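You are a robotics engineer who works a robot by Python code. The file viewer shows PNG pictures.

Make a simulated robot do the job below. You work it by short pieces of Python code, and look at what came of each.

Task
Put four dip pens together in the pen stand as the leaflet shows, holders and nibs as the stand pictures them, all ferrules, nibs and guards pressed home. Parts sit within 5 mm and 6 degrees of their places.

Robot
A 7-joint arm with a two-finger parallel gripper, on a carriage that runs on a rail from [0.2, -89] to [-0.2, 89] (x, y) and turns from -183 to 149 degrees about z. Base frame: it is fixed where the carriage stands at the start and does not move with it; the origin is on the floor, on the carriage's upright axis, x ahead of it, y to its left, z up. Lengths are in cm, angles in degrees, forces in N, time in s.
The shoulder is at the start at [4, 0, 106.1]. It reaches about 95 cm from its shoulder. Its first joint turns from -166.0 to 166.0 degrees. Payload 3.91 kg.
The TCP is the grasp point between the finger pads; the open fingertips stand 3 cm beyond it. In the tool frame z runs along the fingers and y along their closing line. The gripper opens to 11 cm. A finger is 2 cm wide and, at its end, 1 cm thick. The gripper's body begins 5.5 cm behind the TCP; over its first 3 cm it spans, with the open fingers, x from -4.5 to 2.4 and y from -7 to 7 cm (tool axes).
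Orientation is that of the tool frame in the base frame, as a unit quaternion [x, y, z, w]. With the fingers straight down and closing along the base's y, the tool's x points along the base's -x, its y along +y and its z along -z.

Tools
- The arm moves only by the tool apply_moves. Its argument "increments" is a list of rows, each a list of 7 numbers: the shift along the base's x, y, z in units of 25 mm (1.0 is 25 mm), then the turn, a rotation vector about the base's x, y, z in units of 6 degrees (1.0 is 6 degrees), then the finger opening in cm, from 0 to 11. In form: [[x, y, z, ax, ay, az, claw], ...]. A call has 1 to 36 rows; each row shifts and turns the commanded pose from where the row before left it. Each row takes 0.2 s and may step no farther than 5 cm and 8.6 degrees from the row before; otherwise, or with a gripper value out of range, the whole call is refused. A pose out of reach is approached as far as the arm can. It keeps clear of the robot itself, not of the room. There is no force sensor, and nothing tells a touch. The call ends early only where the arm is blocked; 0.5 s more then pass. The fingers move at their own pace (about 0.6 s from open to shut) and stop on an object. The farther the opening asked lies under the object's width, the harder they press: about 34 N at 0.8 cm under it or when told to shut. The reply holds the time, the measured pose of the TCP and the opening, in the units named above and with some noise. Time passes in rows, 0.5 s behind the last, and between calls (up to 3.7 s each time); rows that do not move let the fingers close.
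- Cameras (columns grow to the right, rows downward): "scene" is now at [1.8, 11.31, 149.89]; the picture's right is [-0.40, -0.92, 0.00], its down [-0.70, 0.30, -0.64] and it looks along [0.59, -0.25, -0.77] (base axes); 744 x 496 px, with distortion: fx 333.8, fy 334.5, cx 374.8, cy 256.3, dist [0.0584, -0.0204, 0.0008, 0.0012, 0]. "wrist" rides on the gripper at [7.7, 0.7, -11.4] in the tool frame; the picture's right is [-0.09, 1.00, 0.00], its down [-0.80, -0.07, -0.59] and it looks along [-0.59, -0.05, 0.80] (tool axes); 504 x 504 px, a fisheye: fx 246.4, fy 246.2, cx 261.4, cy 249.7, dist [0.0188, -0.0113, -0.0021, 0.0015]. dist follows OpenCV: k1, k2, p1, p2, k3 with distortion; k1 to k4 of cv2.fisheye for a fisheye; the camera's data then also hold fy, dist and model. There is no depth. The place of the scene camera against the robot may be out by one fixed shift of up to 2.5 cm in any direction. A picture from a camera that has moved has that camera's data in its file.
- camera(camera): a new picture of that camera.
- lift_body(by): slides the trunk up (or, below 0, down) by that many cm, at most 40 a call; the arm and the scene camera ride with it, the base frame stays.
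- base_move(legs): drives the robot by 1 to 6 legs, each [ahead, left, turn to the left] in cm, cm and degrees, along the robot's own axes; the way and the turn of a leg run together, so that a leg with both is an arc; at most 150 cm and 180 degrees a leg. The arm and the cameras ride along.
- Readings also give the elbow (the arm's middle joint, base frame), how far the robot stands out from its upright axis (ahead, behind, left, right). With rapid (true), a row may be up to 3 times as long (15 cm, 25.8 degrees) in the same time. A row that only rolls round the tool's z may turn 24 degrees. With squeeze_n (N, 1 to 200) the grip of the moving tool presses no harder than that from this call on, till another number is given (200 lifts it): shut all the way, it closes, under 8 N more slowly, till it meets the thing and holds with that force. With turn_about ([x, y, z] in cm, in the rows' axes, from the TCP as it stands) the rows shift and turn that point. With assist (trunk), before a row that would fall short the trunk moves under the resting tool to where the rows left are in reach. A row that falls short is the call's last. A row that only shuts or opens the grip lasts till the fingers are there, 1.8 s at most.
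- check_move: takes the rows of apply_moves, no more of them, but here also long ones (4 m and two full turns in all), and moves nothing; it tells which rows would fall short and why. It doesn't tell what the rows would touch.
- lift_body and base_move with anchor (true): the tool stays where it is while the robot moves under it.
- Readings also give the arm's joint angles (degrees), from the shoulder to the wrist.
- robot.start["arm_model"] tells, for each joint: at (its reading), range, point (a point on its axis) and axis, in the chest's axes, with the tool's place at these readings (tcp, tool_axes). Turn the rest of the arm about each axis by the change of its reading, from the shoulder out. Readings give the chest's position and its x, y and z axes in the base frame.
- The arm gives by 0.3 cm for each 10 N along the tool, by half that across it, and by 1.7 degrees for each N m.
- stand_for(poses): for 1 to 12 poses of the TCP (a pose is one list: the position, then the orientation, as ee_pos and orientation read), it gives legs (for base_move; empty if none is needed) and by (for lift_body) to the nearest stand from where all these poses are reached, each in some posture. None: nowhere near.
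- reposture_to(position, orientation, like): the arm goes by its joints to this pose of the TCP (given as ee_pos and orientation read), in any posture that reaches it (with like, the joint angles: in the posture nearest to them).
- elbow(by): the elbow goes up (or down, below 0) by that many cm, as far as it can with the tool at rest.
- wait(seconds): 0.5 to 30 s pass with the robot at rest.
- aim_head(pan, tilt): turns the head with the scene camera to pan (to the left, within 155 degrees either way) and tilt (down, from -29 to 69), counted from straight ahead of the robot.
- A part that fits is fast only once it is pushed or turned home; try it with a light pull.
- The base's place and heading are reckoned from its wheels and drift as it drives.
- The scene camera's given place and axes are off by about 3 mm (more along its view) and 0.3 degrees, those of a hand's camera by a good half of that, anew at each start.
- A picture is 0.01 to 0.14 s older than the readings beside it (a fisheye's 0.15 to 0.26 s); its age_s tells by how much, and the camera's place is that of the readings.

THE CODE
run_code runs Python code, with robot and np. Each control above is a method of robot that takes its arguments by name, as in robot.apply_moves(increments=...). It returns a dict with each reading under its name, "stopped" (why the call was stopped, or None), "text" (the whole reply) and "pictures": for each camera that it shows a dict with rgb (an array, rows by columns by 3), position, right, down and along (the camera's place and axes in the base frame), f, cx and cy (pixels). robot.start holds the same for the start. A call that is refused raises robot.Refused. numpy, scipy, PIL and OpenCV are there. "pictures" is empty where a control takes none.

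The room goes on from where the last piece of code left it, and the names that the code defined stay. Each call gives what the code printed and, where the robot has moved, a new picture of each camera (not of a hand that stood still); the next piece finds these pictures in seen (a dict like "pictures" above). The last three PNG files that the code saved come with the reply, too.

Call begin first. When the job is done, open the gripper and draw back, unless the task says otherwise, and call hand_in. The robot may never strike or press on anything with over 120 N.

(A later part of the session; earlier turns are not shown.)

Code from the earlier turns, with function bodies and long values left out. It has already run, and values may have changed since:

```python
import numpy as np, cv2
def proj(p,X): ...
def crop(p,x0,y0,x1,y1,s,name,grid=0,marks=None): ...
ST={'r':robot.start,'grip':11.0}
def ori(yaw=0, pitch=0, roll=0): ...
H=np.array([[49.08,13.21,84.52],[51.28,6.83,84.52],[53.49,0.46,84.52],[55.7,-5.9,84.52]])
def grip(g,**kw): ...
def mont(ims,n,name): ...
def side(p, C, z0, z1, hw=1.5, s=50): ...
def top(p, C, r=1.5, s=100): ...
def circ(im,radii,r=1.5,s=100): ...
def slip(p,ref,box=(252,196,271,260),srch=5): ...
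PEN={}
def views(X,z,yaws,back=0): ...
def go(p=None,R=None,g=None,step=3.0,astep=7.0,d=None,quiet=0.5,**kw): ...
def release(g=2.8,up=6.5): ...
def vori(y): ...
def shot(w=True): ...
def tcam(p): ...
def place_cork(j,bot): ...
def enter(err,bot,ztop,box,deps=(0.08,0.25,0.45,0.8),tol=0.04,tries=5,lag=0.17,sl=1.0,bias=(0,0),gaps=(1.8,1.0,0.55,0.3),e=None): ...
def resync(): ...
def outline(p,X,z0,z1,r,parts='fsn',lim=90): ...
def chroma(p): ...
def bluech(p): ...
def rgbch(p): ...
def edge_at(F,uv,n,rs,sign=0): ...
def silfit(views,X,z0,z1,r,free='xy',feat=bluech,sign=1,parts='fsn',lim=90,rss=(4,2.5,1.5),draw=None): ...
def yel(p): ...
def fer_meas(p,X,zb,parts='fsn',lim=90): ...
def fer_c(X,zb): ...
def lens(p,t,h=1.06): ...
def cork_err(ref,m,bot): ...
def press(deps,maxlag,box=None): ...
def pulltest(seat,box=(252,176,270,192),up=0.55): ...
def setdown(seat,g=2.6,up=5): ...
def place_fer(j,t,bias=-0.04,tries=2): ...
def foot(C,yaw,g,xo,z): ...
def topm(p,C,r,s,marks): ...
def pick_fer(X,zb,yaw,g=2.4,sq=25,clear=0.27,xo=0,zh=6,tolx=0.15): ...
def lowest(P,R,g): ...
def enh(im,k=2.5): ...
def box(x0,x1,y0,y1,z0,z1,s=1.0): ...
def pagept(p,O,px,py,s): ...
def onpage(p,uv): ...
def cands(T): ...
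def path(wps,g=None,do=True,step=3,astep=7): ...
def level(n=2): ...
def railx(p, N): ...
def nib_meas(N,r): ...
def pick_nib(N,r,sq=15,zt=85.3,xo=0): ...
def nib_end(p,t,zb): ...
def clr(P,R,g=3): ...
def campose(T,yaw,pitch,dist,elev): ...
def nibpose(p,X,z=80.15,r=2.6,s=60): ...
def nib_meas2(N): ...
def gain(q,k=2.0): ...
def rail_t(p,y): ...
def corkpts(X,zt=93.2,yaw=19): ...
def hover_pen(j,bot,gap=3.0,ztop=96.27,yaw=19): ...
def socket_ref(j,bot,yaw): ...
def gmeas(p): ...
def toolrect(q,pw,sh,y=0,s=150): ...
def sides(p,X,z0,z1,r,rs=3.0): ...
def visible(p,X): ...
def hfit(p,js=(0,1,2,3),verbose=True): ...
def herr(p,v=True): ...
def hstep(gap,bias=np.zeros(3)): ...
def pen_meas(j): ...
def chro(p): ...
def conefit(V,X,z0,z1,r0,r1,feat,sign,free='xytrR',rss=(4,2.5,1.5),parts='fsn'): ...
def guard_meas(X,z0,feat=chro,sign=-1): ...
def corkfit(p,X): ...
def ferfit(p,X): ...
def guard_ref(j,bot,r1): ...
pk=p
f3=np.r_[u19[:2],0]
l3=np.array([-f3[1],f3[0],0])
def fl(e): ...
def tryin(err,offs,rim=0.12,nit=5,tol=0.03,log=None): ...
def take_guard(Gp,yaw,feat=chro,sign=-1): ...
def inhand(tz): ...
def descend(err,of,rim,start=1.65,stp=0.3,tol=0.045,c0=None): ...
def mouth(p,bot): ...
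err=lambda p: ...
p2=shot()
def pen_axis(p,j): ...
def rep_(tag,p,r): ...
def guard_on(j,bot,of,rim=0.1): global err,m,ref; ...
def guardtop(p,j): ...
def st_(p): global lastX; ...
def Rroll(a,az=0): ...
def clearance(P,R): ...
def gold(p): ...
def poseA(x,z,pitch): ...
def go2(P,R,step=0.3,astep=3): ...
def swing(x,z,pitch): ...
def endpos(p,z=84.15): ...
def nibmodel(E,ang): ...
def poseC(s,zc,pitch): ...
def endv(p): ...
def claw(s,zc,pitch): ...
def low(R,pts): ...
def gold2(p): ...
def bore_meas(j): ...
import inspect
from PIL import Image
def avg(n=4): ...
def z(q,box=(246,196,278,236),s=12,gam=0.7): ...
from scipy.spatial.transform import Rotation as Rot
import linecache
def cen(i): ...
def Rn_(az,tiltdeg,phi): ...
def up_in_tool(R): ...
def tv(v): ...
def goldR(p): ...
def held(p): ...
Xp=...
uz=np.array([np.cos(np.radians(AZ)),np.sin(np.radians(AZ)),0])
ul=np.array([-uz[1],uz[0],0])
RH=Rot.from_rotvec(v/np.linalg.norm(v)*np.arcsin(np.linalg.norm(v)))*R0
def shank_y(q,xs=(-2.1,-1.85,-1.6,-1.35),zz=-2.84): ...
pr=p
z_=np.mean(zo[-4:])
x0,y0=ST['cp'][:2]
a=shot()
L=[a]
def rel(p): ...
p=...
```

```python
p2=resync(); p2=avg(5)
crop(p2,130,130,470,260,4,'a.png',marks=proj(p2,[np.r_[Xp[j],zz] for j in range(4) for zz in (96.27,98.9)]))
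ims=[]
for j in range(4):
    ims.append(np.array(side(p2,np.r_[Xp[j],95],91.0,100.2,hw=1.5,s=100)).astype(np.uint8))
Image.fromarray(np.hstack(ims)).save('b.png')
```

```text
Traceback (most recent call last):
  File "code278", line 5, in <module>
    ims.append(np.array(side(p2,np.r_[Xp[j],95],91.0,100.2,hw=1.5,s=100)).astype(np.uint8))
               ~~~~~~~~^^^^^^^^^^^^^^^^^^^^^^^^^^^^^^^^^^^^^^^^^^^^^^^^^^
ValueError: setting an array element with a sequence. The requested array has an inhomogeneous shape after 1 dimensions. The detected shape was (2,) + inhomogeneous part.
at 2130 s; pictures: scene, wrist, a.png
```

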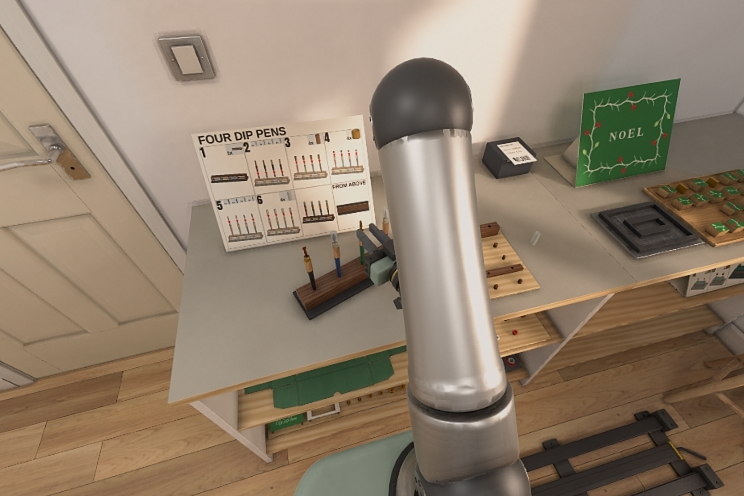

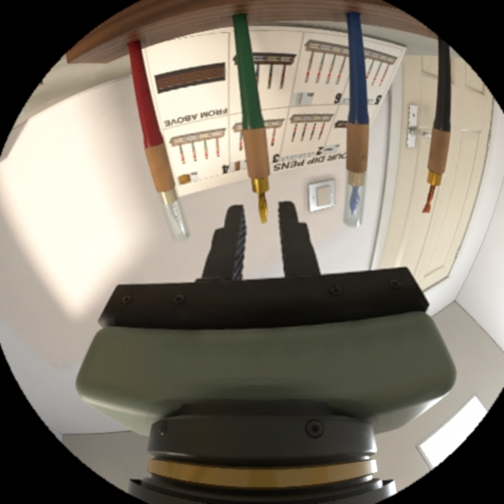

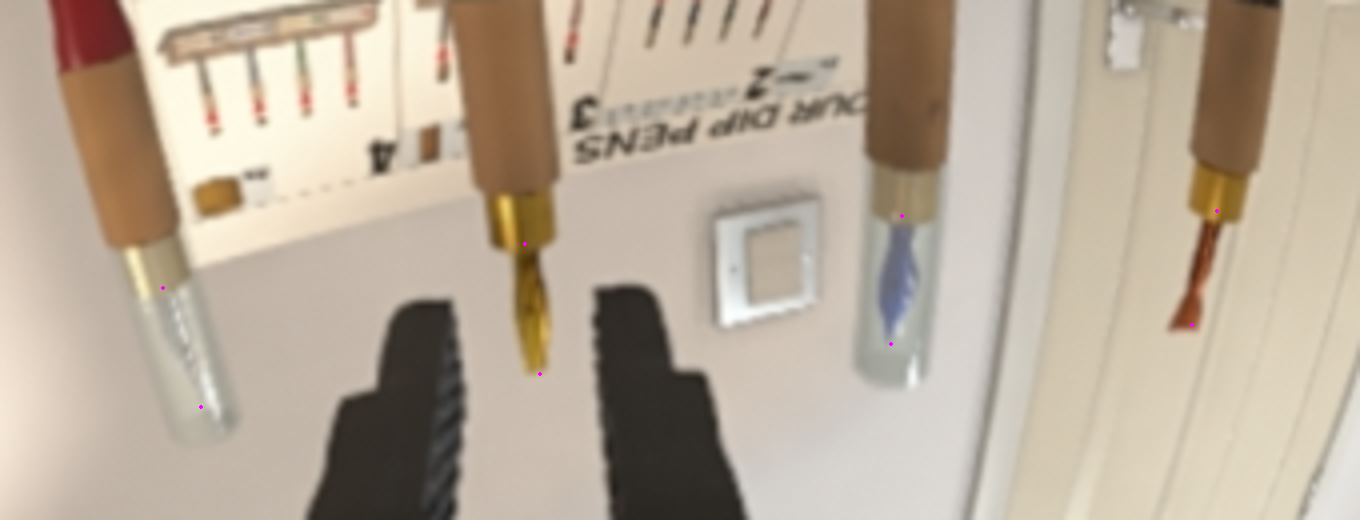

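```python
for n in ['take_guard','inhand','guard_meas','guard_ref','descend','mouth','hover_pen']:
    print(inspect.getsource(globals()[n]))
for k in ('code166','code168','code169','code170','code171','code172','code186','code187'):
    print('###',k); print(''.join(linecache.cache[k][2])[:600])
P0=ST['cp'].copy()
wps=[(P0+uz*0.3+[0,0,3],RH),(P0+uz*0.8+[0,0,7],RH),(P0+uz*1.0+[0,0,11],ori(19,45)),([52,-2,110],ori(19,0))]
for P_,R_ in wps: print(clearance(np.array(P_),R_).round(1))
path(wps,step=2,astep=5); print(ST['r']['joint angles'])
```

```text
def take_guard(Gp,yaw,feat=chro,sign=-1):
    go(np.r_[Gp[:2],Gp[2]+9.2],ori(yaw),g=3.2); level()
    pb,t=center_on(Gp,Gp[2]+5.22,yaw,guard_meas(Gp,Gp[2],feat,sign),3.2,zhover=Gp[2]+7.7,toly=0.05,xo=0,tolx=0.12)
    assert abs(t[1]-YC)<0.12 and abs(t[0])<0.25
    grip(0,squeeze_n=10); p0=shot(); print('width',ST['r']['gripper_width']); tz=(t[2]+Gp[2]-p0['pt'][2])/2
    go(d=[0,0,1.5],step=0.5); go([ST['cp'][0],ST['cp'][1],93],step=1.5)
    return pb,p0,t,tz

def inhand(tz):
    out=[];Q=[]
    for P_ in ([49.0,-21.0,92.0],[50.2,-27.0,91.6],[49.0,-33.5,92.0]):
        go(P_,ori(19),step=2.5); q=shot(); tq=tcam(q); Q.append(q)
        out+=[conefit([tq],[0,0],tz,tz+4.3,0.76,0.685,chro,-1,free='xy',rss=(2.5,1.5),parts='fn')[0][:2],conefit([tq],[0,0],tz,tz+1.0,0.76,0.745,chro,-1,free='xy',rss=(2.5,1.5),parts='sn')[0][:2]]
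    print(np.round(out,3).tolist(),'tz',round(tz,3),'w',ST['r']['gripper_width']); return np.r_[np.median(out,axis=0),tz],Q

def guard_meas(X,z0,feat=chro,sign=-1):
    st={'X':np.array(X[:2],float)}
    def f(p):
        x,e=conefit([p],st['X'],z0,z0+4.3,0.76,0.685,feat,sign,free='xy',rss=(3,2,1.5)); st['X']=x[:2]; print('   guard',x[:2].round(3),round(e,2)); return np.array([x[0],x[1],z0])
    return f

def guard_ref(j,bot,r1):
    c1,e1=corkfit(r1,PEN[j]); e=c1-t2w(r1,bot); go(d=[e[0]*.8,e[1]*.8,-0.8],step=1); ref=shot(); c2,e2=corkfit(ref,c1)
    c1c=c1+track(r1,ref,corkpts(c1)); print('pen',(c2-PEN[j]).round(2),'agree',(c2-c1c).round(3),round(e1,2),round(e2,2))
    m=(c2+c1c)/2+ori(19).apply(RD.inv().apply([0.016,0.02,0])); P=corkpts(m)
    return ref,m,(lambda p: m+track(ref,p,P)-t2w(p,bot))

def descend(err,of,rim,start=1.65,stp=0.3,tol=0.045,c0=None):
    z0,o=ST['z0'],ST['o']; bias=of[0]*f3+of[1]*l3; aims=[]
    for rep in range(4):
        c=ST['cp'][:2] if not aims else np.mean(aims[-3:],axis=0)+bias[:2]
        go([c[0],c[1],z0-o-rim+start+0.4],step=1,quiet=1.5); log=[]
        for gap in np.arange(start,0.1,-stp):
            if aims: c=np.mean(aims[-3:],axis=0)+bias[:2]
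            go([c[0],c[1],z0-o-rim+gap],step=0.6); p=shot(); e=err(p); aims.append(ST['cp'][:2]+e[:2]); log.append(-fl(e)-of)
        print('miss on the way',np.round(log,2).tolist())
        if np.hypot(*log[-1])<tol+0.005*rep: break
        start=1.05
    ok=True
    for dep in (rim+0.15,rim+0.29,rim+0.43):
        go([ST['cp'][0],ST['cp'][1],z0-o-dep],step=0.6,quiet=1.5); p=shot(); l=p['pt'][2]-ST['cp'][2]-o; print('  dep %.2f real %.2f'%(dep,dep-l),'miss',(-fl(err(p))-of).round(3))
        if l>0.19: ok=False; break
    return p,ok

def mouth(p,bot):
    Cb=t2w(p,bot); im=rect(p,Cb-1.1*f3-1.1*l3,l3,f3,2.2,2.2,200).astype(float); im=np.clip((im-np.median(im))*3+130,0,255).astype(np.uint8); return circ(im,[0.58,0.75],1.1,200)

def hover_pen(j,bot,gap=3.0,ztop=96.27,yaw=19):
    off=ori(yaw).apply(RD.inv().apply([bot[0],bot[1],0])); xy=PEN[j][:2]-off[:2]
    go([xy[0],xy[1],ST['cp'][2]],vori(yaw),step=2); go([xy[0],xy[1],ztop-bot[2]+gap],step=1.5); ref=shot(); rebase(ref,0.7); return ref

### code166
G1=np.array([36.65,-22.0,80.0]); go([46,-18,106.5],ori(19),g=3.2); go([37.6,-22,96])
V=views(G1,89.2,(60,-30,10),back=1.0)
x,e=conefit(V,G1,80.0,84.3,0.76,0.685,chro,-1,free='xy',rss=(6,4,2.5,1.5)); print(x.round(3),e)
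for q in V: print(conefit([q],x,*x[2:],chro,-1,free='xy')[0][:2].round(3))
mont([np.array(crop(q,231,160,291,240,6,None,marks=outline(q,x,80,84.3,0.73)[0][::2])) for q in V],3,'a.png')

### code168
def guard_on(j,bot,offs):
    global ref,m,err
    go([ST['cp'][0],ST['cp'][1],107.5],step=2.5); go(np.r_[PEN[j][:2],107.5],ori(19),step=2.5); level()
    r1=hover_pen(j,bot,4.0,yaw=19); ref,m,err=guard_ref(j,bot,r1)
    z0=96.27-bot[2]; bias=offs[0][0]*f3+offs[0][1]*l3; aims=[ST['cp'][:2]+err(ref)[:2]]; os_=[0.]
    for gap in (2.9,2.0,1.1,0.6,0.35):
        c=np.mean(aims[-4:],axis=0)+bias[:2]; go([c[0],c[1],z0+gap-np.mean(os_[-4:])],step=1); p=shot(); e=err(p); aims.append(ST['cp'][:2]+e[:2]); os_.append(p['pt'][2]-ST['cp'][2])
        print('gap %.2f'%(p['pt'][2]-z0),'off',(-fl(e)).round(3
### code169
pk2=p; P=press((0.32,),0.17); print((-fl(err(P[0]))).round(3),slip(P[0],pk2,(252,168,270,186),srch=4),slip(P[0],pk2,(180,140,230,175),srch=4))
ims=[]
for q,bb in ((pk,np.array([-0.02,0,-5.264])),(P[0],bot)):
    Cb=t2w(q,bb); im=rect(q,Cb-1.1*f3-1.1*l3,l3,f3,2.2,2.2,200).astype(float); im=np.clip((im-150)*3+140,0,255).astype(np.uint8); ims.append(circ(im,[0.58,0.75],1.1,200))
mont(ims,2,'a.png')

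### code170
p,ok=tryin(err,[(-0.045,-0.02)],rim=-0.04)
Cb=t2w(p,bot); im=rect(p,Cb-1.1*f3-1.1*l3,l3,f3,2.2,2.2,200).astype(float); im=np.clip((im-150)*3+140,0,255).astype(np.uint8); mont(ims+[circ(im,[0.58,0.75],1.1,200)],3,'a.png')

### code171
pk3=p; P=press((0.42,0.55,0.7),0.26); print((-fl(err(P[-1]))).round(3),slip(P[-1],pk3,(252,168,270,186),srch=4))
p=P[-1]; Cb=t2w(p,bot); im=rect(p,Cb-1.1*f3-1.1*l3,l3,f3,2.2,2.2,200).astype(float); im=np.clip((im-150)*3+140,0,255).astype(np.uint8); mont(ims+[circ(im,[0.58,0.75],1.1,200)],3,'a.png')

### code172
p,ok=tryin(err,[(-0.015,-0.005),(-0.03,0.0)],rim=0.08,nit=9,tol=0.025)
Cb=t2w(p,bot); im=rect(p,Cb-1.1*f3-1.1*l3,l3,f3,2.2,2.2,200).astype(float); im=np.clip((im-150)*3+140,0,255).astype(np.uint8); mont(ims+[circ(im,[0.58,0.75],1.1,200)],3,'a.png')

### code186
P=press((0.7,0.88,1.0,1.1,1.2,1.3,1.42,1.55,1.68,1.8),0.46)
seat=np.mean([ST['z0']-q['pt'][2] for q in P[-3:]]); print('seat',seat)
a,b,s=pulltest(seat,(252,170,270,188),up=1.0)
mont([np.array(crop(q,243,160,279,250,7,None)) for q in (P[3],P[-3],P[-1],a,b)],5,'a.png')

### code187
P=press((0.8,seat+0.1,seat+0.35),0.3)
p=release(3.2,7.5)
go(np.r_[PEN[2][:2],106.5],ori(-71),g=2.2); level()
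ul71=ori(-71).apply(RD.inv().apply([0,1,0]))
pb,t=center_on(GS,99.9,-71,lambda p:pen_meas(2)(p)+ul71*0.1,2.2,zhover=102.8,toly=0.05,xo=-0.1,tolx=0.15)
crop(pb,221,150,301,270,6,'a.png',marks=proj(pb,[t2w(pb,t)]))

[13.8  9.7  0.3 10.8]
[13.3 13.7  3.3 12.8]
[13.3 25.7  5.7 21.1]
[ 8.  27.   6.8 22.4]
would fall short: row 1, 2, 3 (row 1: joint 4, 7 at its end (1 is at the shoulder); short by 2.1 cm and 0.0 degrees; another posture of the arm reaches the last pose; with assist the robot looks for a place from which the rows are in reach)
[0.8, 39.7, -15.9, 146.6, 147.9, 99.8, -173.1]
at 2130 s; pictures: scene, wrist
```

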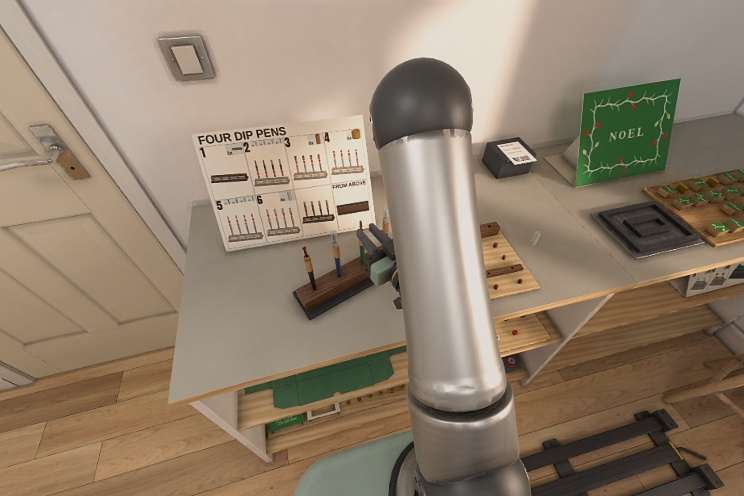

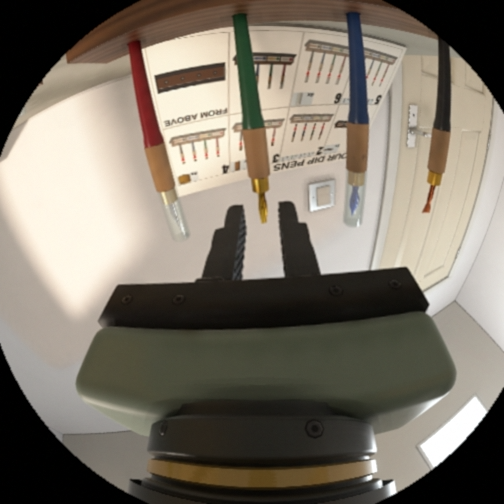

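```python
grip(4.5)
wps=[([x0,y0,P0[2]+0.3],RH),([x0,y0,101.5],RH),([x0,y0,104.5],RH),([x0,y0,108],ori(19,45)),([52,-2,110],ori(19,0))]
for P_,R_ in wps: print(clearance(np.array(P_),R_).round(1))
ok=path(wps,step=1.5,astep=5); print(ok,ST['r']['joint angles'])
```

```text
[12.8  7.  -0.2  8.7]
[12.8 10.7  0.4 10.4]
[12.8 13.7  3.2 12.4]
[12.9 25.2  5.1 20.6]
[ 8.  27.   6.8 22.4]
every row is in reach
True [-13.9, 15.9, -19.7, 99.4, 5.6, 65.6, -26.0]
at 2138 s; pictures: scene, wrist
```

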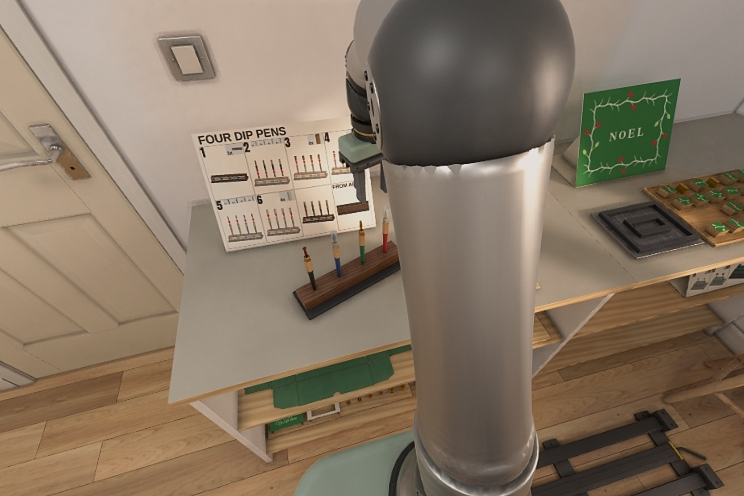

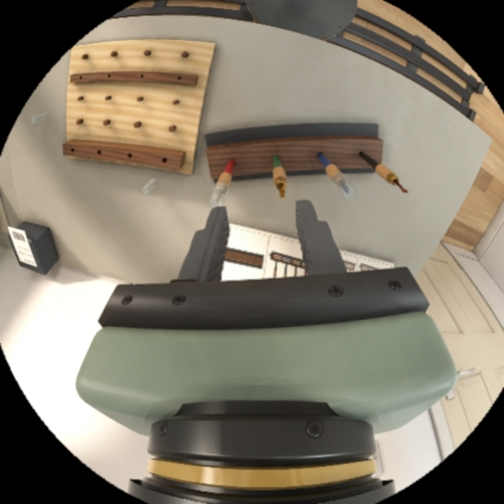

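```python
G3=np.array([63.7,-20.35,80.0])
for y in (45,-25,10):
    o_=ori(y).apply([1.0,0,0]); print(y,clearance(np.r_[G3[:2]+o_[:2],89.2],ori(y)).round(1),clearance(np.r_[G3[:2],85.2],ori(y)).round(1))
go([56,-21,109],ori(19),g=3.2); go([62.8,-20.8,100],ori(30)); 
V=views(G3,89.2,(45,-25,10),back=1.0)
x,e=conefit(V,G3,80.0,84.3,0.76,0.685,chro,-1,free='xy',rss=(6,4,2.5,1.5)); print(x.round(3),e)
for q in V: print(conefit([q],x,*x[2:],chro,-1,free='xy')[0][:2].round(3))
mont([np.array(crop(q,231,160,291,240,6,None,marks=outline(q,x,80,84.3,0.73)[0][::2])) for q in V],3,'a.png')
```

```text
45 [-4.3  6.2  7.9 10.8] [-5.   2.2  7.9  7.2]
-25 [-3.   6.2  6.1  9.8] [-3.9  2.2  6.4  8.3]
10 [-2.4  6.2  7.8 10.3] [-3.4  2.2  8.1  7.8]
[ 63.64  -20.315  80.     84.3     0.76    0.685] 0.5205277672103021
[ 63.647 -20.276]
[ 63.626 -20.335]
[ 63.703 -20.313]
at 2148 s; pictures: scene, wrist, a.png
```

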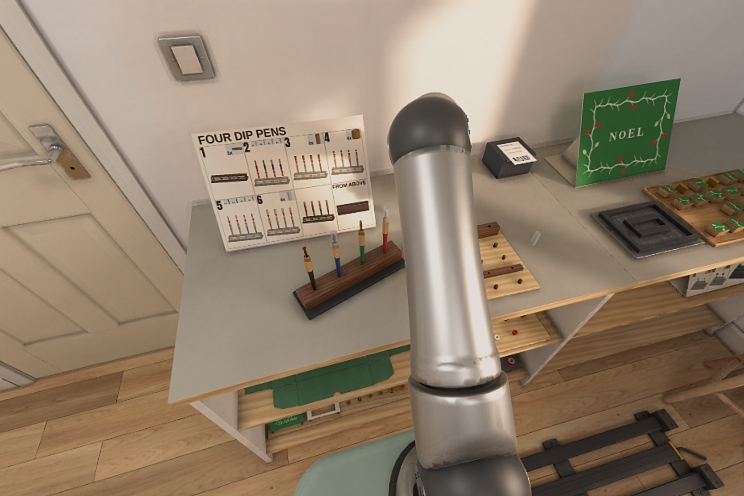

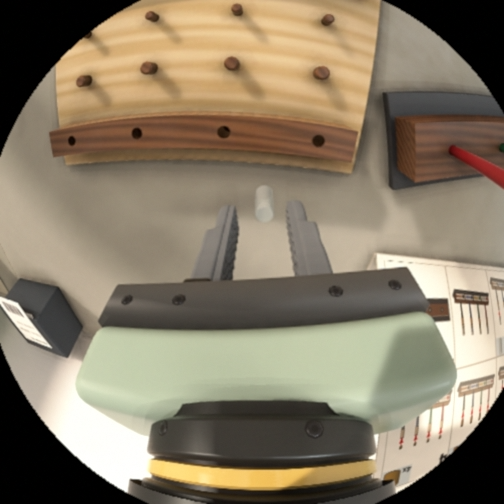

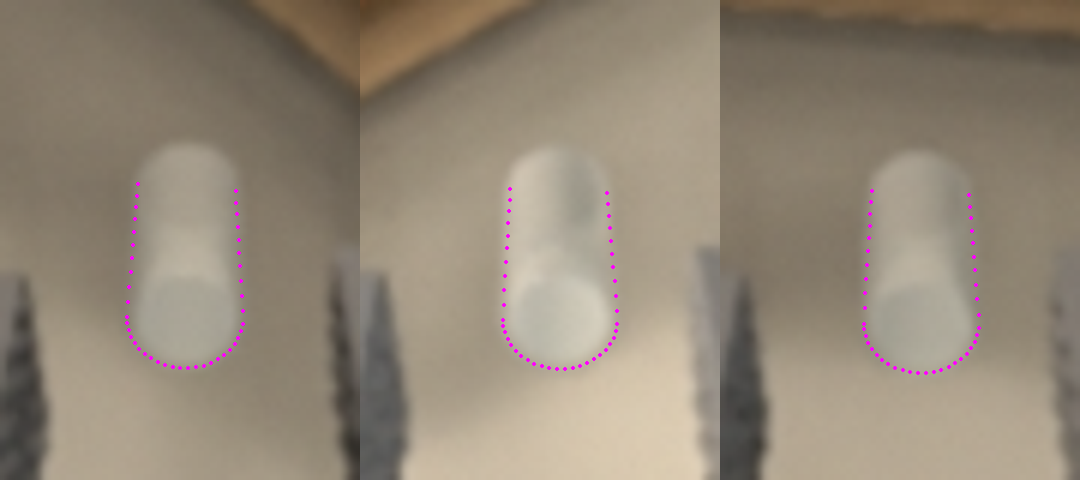

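```python
pb,p0,t,tz=take_guard(np.r_[x[:2],80.0],10)
bot,Q=inhand(tz); print(bot)
mont([np.array(crop(q,241,175,281,250,7,None,marks=outline(tcam(q),bot[:2],tz,tz+4.3,0.74)[0][::2])) for q in [p0]+Q],4,'a.png')
```

```text
tilt [ 0.01 -0.12]
   guard [ 63.647 -20.322] 0.51
   guard [ 63.665 -20.222] 0.56
feature in tool [-0.088  0.11  -5.321] z 85.32 [ 0.09 -0.18]
   guard [ 63.681 -20.344] 0.64
feature in tool [-0.036  0.083 -5.133] z 85.13 [ 0.03 -0.11]
   guard [ 63.692 -20.312] 0.52
feature in tool [ 0.032  0.028 -5.247] z 85.25 [-0.05 -0.15]
width 1.46
[[0.128, -0.034], [0.105, -0.003], [0.121, -0.006], [0.036, 0.02], [0.114, -0.028], [0.087, -0.004]] tz -5.242 w 1.46
[ 1.09565275e-01 -5.22738015e-03 -5.24209546e+00]
at 2165 s; pictures: scene, wrist, a.png
```

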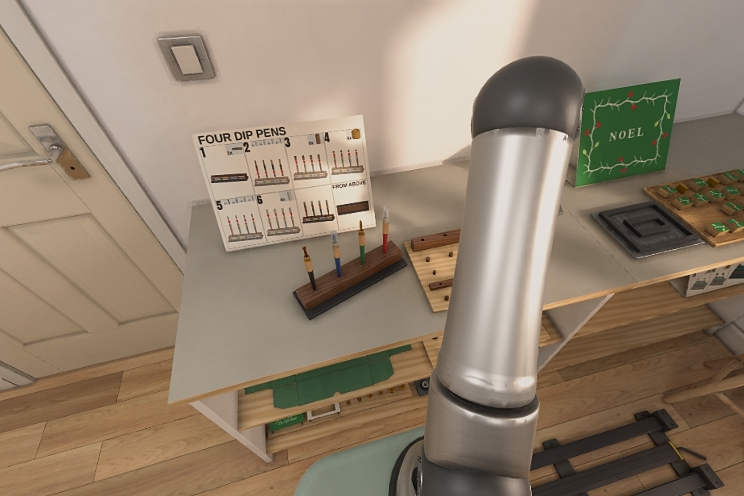

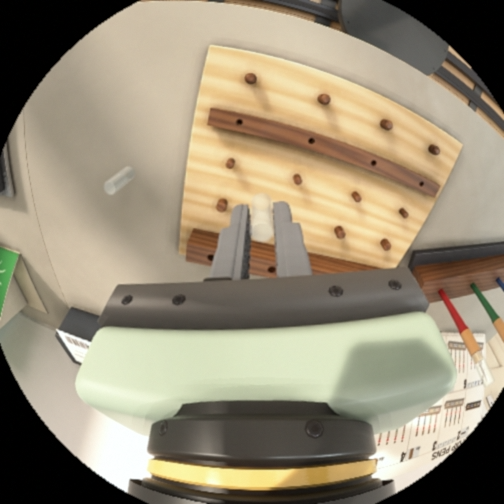

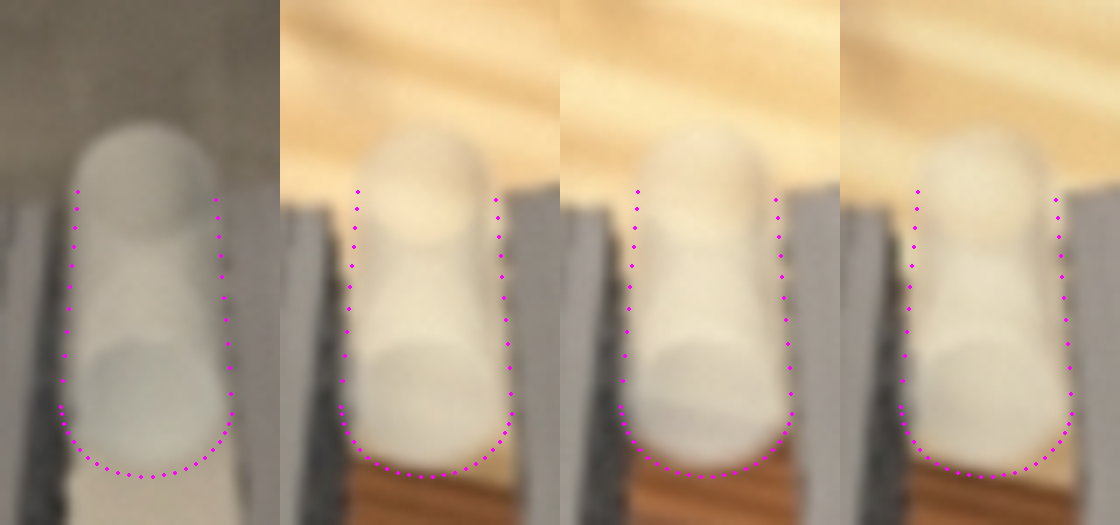

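```python
for q in (pb,p0):
    tq=tcam(q); print(conefit([tq],[0,0],tz,tz+4.3,0.76,0.685,chro,-1,free='xy',rss=(2.5,1.5),parts='fn')[0][:2].round(3),conefit([tq],[0,0],tz,tz+1.0,0.76,0.745,chro,-1,free='xy',rss=(2.5,1.5),parts='sn')[0][:2].round(3))
bot=np.array([0.095,0.0,tz])
p,ok=guard_on(2,bot,(0.02,0.0)); print(ok,ST['o'])
mont([mouth(pk,np.array([-0.02,0,-5.264])),mouth(p,bot)],2,'a.png')
```

```text
[0.034 0.02 ] [0.046 0.027]
[ 0.044 -0.016] [ 0.031 -0.043]
tilt [-0.19 -0.01]
pen [-0.07  0.    0.  ] agree [-0.007 -0.004  0.   ] 0.32 0.22
gap 2.91 miss [-0.046  0.028]
gap 2.58 miss [-0.058  0.04 ]
gap 2.13 miss [-0.039  0.028]
miss on the way [[-0.06, 0.02], [-0.04, 0.02], [0.05, -0.03], [-0.06, 0.02], [0.11, 0.05], [-0.04, 0.02]]
  dep 0.25 real 0.19 miss [ 0.019 -0.033]
  dep 0.39 real 0.39 miss [-0.031  0.026]
  dep 0.53 real 0.57 miss [-0.029  0.019]
True -0.009317988482176057
at 2187 s; pictures: scene, wrist, a.png
```

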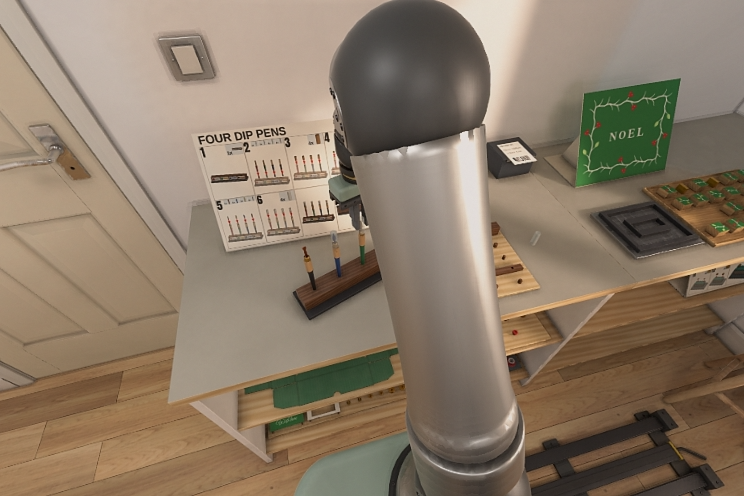

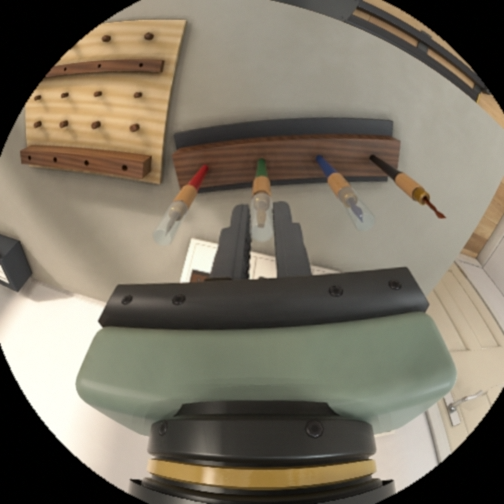

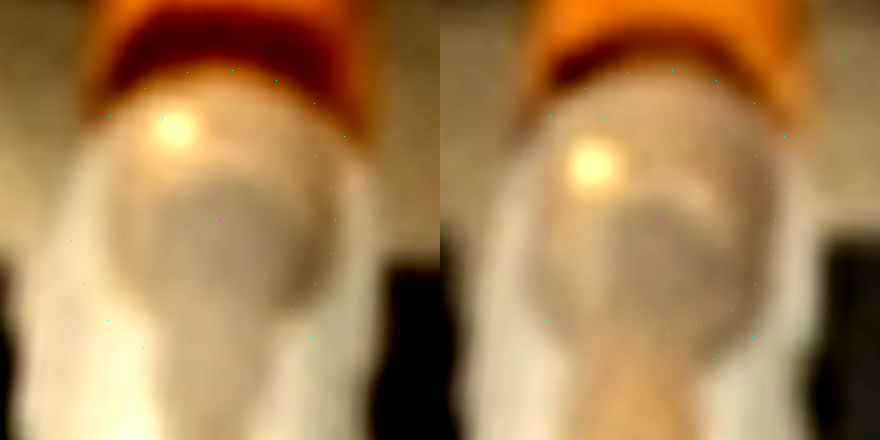

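```python
P=press((0.7,0.88,1.0,1.1,1.2,1.3,1.42,1.55,1.68,1.8),0.46)
seat=np.mean([ST['z0']-q['pt'][2] for q in P[-3:]]); print('seat',seat)
a,b,s=pulltest(seat,(252,170,270,188),up=1.0)
mont([np.array(crop(q,243,160,279,250,7,None)) for q in (P[3],P[-3],P[-1],a,b)],5,'a.png')
```

```text
dep 0.70 real 0.71 lag -0.01 xy [-0.08  0.07] [-0.18  0.03] w 1.43
dep 0.88 real 0.84 lag 0.04 xy [-0.02  0.06] [-0.16 -0.01] w 1.43
dep 1.00 real 1.10 lag -0.10 xy [-0.02  0.03] [-0.23  0.04] w 1.43
dep 1.10 real 1.20 lag -0.10 xy [0.09 0.02] [-0.15 -0.  ] w 1.43
dep 1.20 real 1.22 lag -0.02 xy [0.11 0.03] [-0.03  0.05] w 1.43
dep 1.30 real 1.22 lag 0.08 xy [0.12 0.03] [-0.04  0.03] w 1.43
dep 1.42 real 1.23 lag 0.19 xy [0.15 0.03] [-0.03  0.04] w 1.43
dep 1.55 real 1.15 lag 0.40 xy [0.06 0.05] [-0.04  0.04] w 1.43
dep 1.68 real 1.19 lag 0.49 xy [ 0.07 -0.01] [-0.08 -0.  ] w 1.43
seat 1.1900710480560737
pull: rose 0.89 shift of holder in picture (0.0, 0.0, 0.99)
at 2199 s; pictures: scene, wrist, a.png
```

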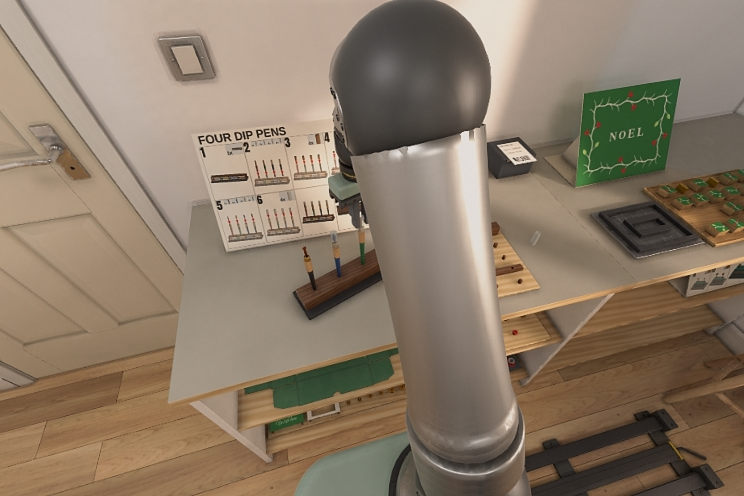

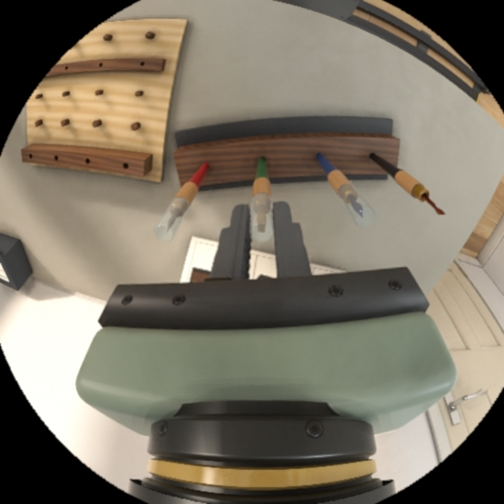

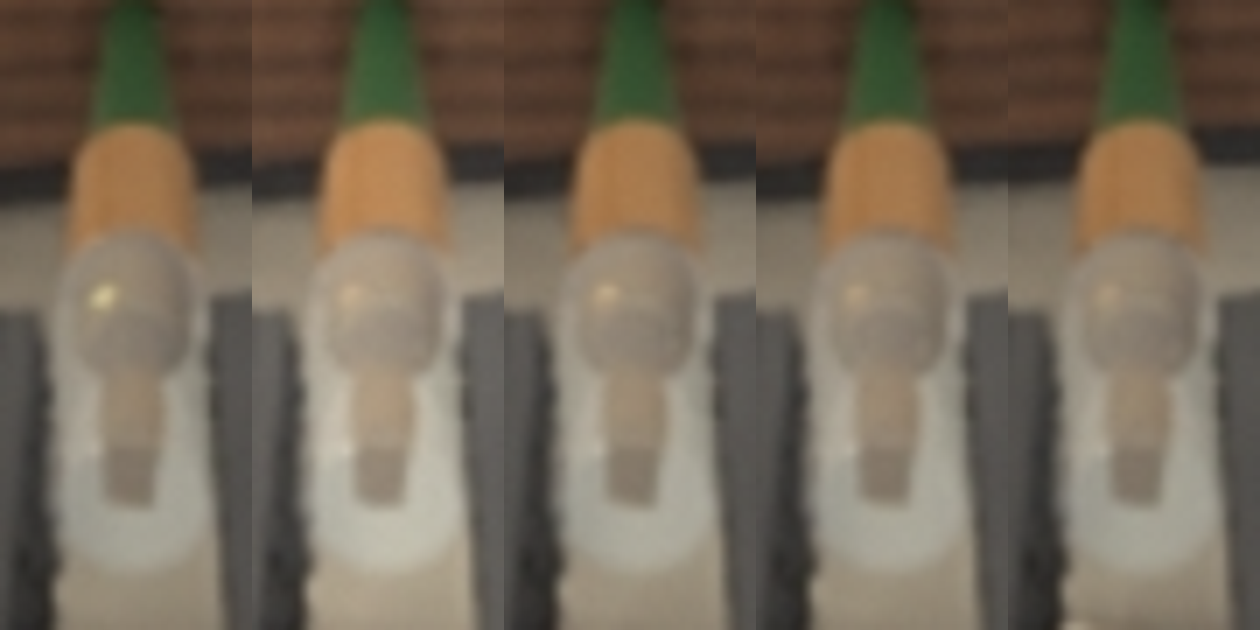

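```python
def wiggle(a,box=(252,170,270,188),amp=0.18,tw=8):
    c0=ST['cp'].copy(); R0=ST['cR']; out=[]
    for dd,yw in ((f3,tw),(l3,-tw),(-f3,tw),(-l3,-tw),(0*f3,0)):
        go(c0+amp*dd,Rot.from_euler('z',yw,degrees=True)*R0,step=0.2,astep=6); out.append(slip(shot(),a,box,srch=6))
    print('wiggle',out); return out
w=wiggle(a)
if abs(w[-1][1])<1.0:
    P=press((0.8,seat+0.1,seat+0.35),0.3)
    p=release(3.2,7.5)
    G4=np.array([51.5,-47.7,80.0])
    go([51,-25,109],ori(0),g=3.2); go([50.6,-47.7,100],ori(0))
    V=views(G4,89.2,(30,-60,-15),back=1.0)
    x,e=conefit(V,G4,80.0,84.3,0.76,0.685,chro,-1,free='xy',rss=(6,4,2.5,1.5)); print(x.round(3),e)
    for q in V: print(conefit([q],x,*x[2:],chro,-1,free='xy')[0][:2].round(3))
    mont([np.array(crop(q,231,160,291,240,6,None,marks=outline(q,x,80,84.3,0.73)[0][::2])) for q in V],3,'a.png')
```

```text
wiggle [(0.2, -0.6, 0.97), (-0.2, -0.2, 0.99), (0.2, -0.2, 0.98), (0.2, 0.0, 0.99), (0.0, 0.0, 0.99)]
dep 0.80 real 0.86 lag -0.06 xy [0.1  0.01] [-0.06  0.07] w 1.42
dep 1.29 real 1.19 lag 0.10 xy [-0.05  0.09] [-0.08  0.15] w 1.42
dep 1.54 real 1.20 lag 0.34 xy [-0.03  0.09] [-0.08  0.13] w 1.42
[ 51.547 -47.591  80.     84.3     0.76    0.685] 0.5347259516514205
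[ 51.506 -47.577]
[ 51.575 -47.621]
[ 51.56  -47.606]
at 2224 s; pictures: scene, wrist, a.png
```

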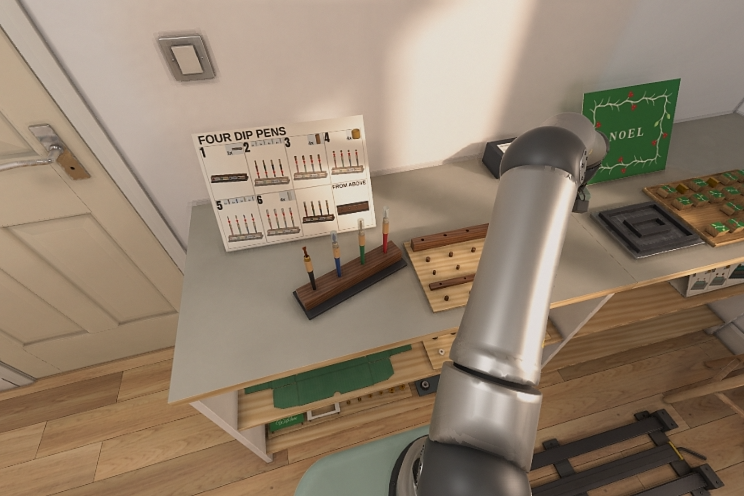

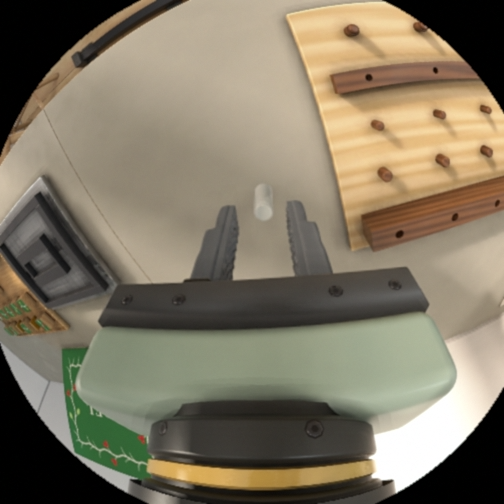

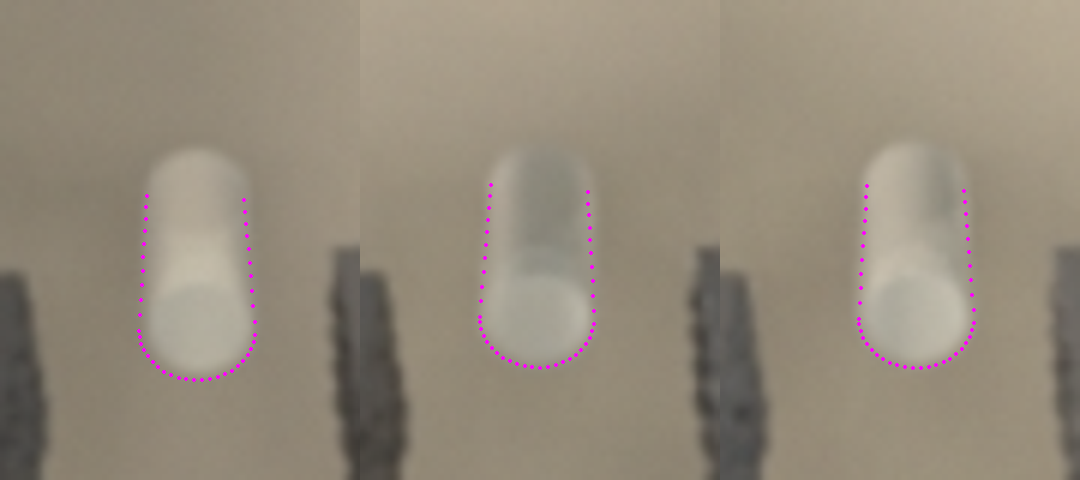

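```python
pb,p0,t,tz=take_guard(np.r_[x[:2],80.0],10)
for q in (pb,p0):
    tq=tcam(q); print(conefit([tq],[0,0],tz,tz+4.3,0.76,0.685,chro,-1,free='xy',rss=(2.5,1.5),parts='fn')[0][:2].round(3),conefit([tq],[0,0],tz,tz+1.0,0.76,0.745,chro,-1,free='xy',rss=(2.5,1.5),parts='sn')[0][:2].round(3))
bot,Q=inhand(tz); print(bot)
mont([np.array(crop(q,241,175,281,250,7,None,marks=outline(tcam(q),bot[:2],tz,tz+4.3,0.74)[0][::2])) for q in [p0]+Q],4,'a.png')
```

```text
tilt [ 0.12 -0.03]
   guard [ 51.638 -47.457] 0.6
   guard [ 51.592 -47.533] 0.57
feature in tool [-0.078  0.165 -5.309] z 85.31 [-0.03 -0.08]
   guard [ 51.59  -47.553] 0.61
feature in tool [ 0.017  0.025 -5.236] z 85.24 [0.05 0.1 ]
width 1.42
[0.028 0.033] [0.003 0.013]
[0.005 0.004] [-0.039 -0.014]
[[0.061, -0.025], [0.042, 0.0], [0.057, 0.008], [-0.058, 0.05], [0.047, -0.025], [0.026, -0.017]] tz -5.235 w 1.42
[ 0.04448767 -0.00845957 -5.23547298]
at 2242 s; pictures: scene, wrist, a.png
```

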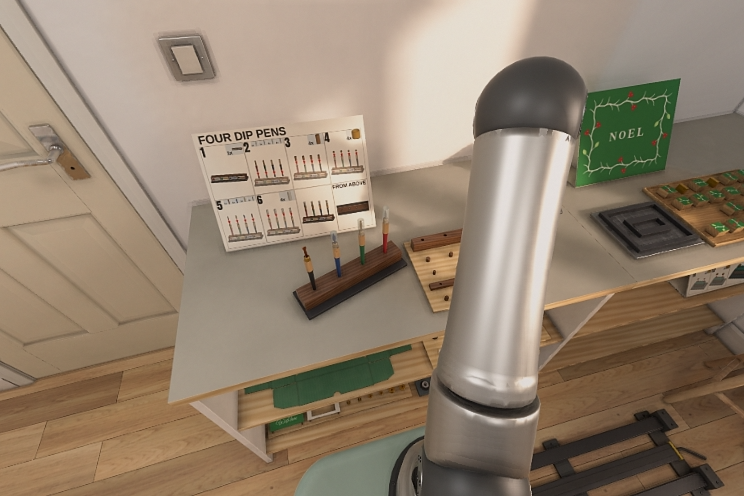

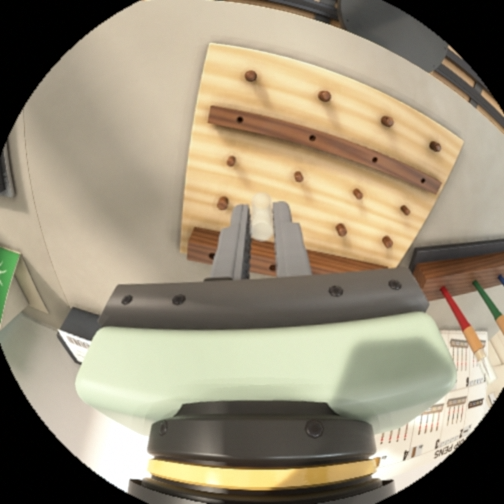

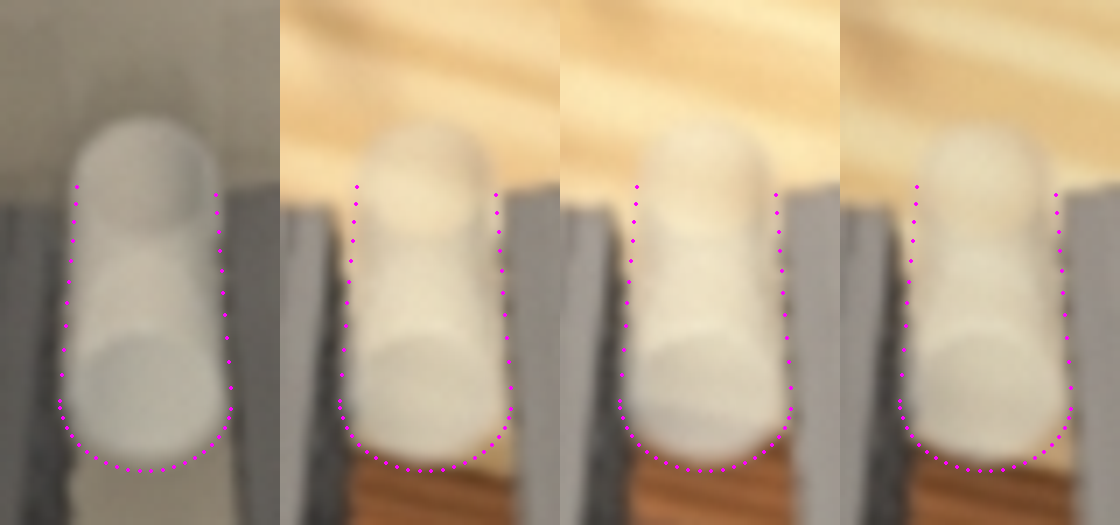

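```python
bot=np.array([0.03,0.0,tz]); j=0
go([ST['cp'][0],ST['cp'][1],108.5],step=2.5); go(np.r_[PEN[j][:2],108.5],ori(19),step=2.5); level()
# look at the bare nib from two sides, guard well above it
W_=[]
for yaw,back in ((19,3.0),(-60,3.0)):
    u=np.array([np.cos(np.radians(yaw)),np.sin(np.radians(yaw)),0]); go(np.r_[PEN[j][:2],107.0]+u*back,ori(yaw),step=2,astep=6); W_.append(avg(3))
ims=[]
for q in W_:
    c1,e1=corkfit(q,PEN[j]+[0,0.25,0]); print((c1-PEN[j]).round(2),e1); Ct=c1+(c1-np.r_[H[j][:2],80.3])*2.65/16; Ct[2]=98.92
    ims.append(circ(top(q,Ct,1.2,200).copy(),[0.6],1.2,200))
mont(ims,2,'a.png')
```

```text
tilt [-0.05 -0.07]
[-0.09  0.11  0.  ] 0.35791825157103585
[-0.04  0.06  0.  ] 0.23581009125734625
at 2255 s; pictures: scene, wrist, a.png
```

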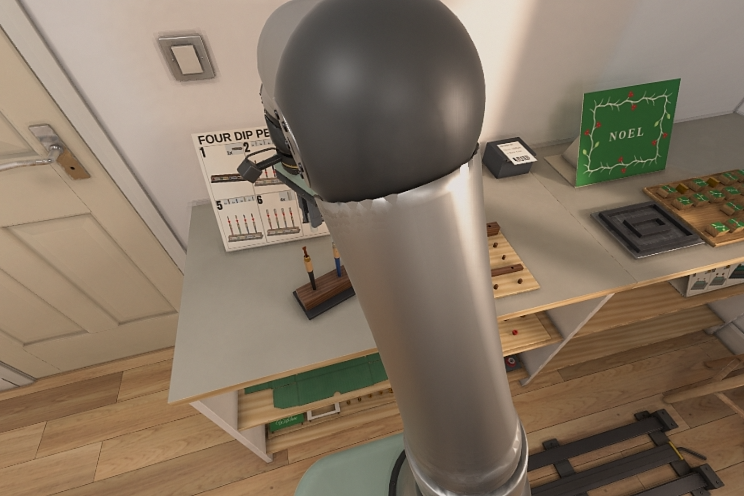

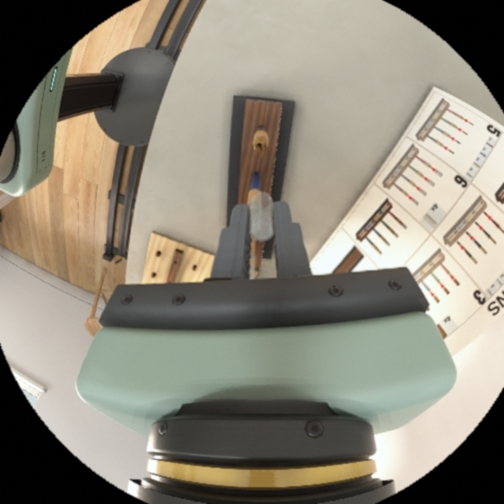

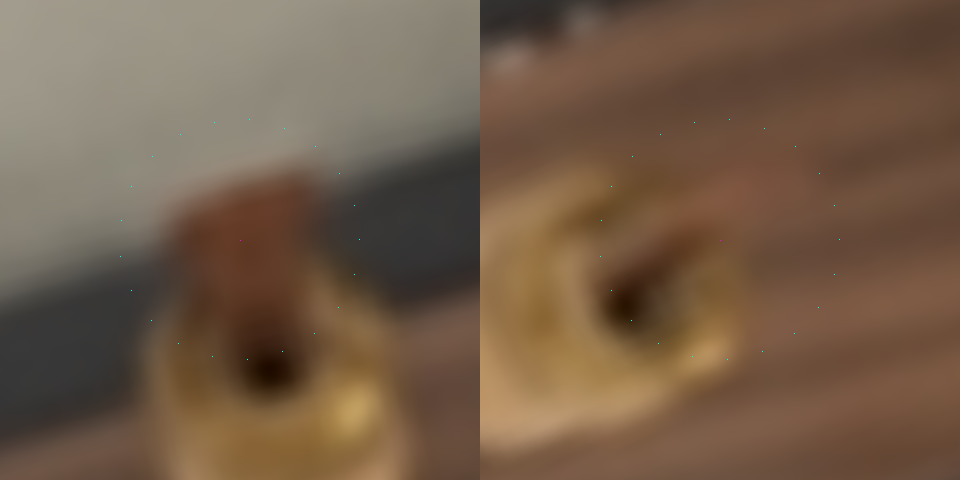

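```python
go(np.r_[PEN[j][:2],107.5],ori(19),step=2.5,astep=6); level()
r1=hover_pen(j,bot,4.2,yaw=19); ref,m,err=guard_ref(j,bot,r1)
z0=96.27-bot[2]; bias=0.13*f3-0.02*l3; aims=[ST['cp'][:2]+err(ref)[:2]]; os_=[]
for gap in (3.25,2.95,2.65,2.4,2.15):
    c=np.mean(aims[-3:],axis=0)+bias[:2]; go([c[0],c[1],z0+gap],step=0.6,quiet=1.0); p=avg(2); e=err(p); aims.append(ST['cp'][:2]+e[:2]); os_.append(p['pt'][2]-ST['cp'][2])
    print('gap %.2f lag %.2f'%(p['pt'][2]-z0,os_[-1]),'offset',(-fl(e)).round(3))
    if os_[-1]-np.mean(os_[:2])>0.18: break
crop(p,236,160,286,250,9,'a.png')
```

```text
tilt [0.43 0.34]
pen [-0.03  0.04  0.  ] agree [0.008 0.013 0.   ] 0.31 0.28
gap 3.21 lag -0.04 offset [0.138 0.004]
gap 2.82 lag -0.13 offset [0.175 0.015]
gap 2.53 lag -0.12 offset [0.166 0.005]
gap 2.32 lag -0.08 offset [ 0.113 -0.091]
gap 2.09 lag -0.06 offset [ 0.127 -0.057]
at 2269 s; pictures: scene, wrist, a.png
```

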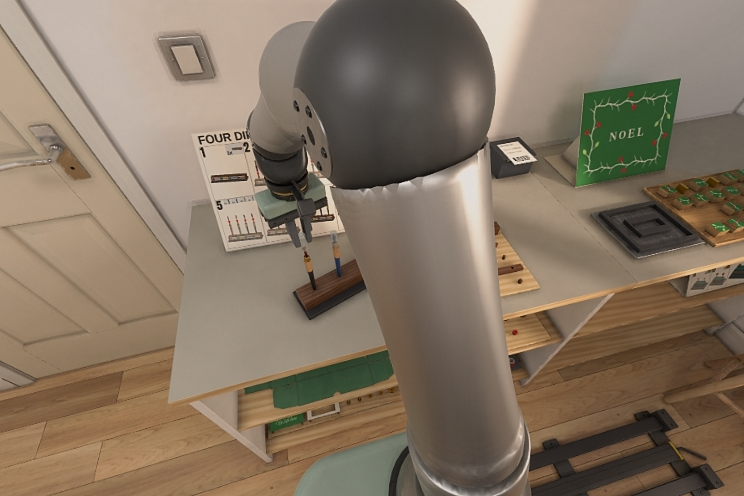

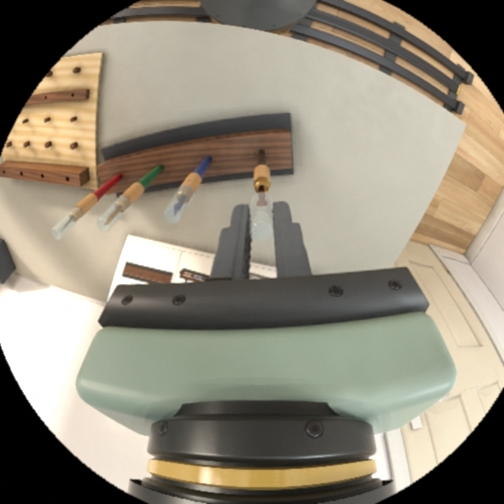

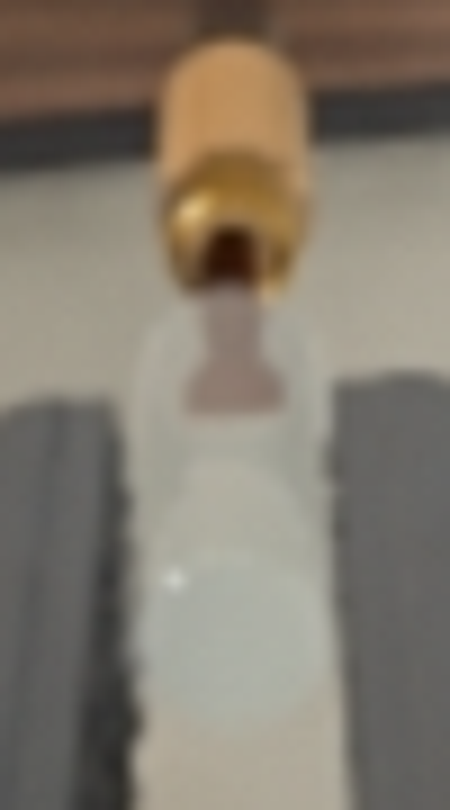

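```python
ST['z0']=z0; ST['o']=np.mean(os_); grip(0,squeeze_n=20)
p,ok=descend(err,np.array((0.02,0.0)),0.1); print(ok,ST['o'])
mont([mouth(pk,np.array([-0.02,0,-5.264])),mouth(p,bot)],2,'a.png')
```

```text
miss on the way [[0.08, -0.02], [-0.04, 0.03], [-0.01, 0.0], [-0.03, -0.01], [0.09, -0.06], [0.01, -0.05]]
miss on the way [[0.02, 0.06], [0.05, 0.04], [0.02, 0.04], [-0.0, -0.01]]
  dep 0.25 real 0.21 miss [-0.04  -0.001]
  dep 0.39 real 0.49 miss [-0.01   0.012]
  dep 0.53 real 0.50 miss [-0.047  0.01 ]
True -0.08690216465089406
at 2284 s; pictures: scene, wrist, a.png
```

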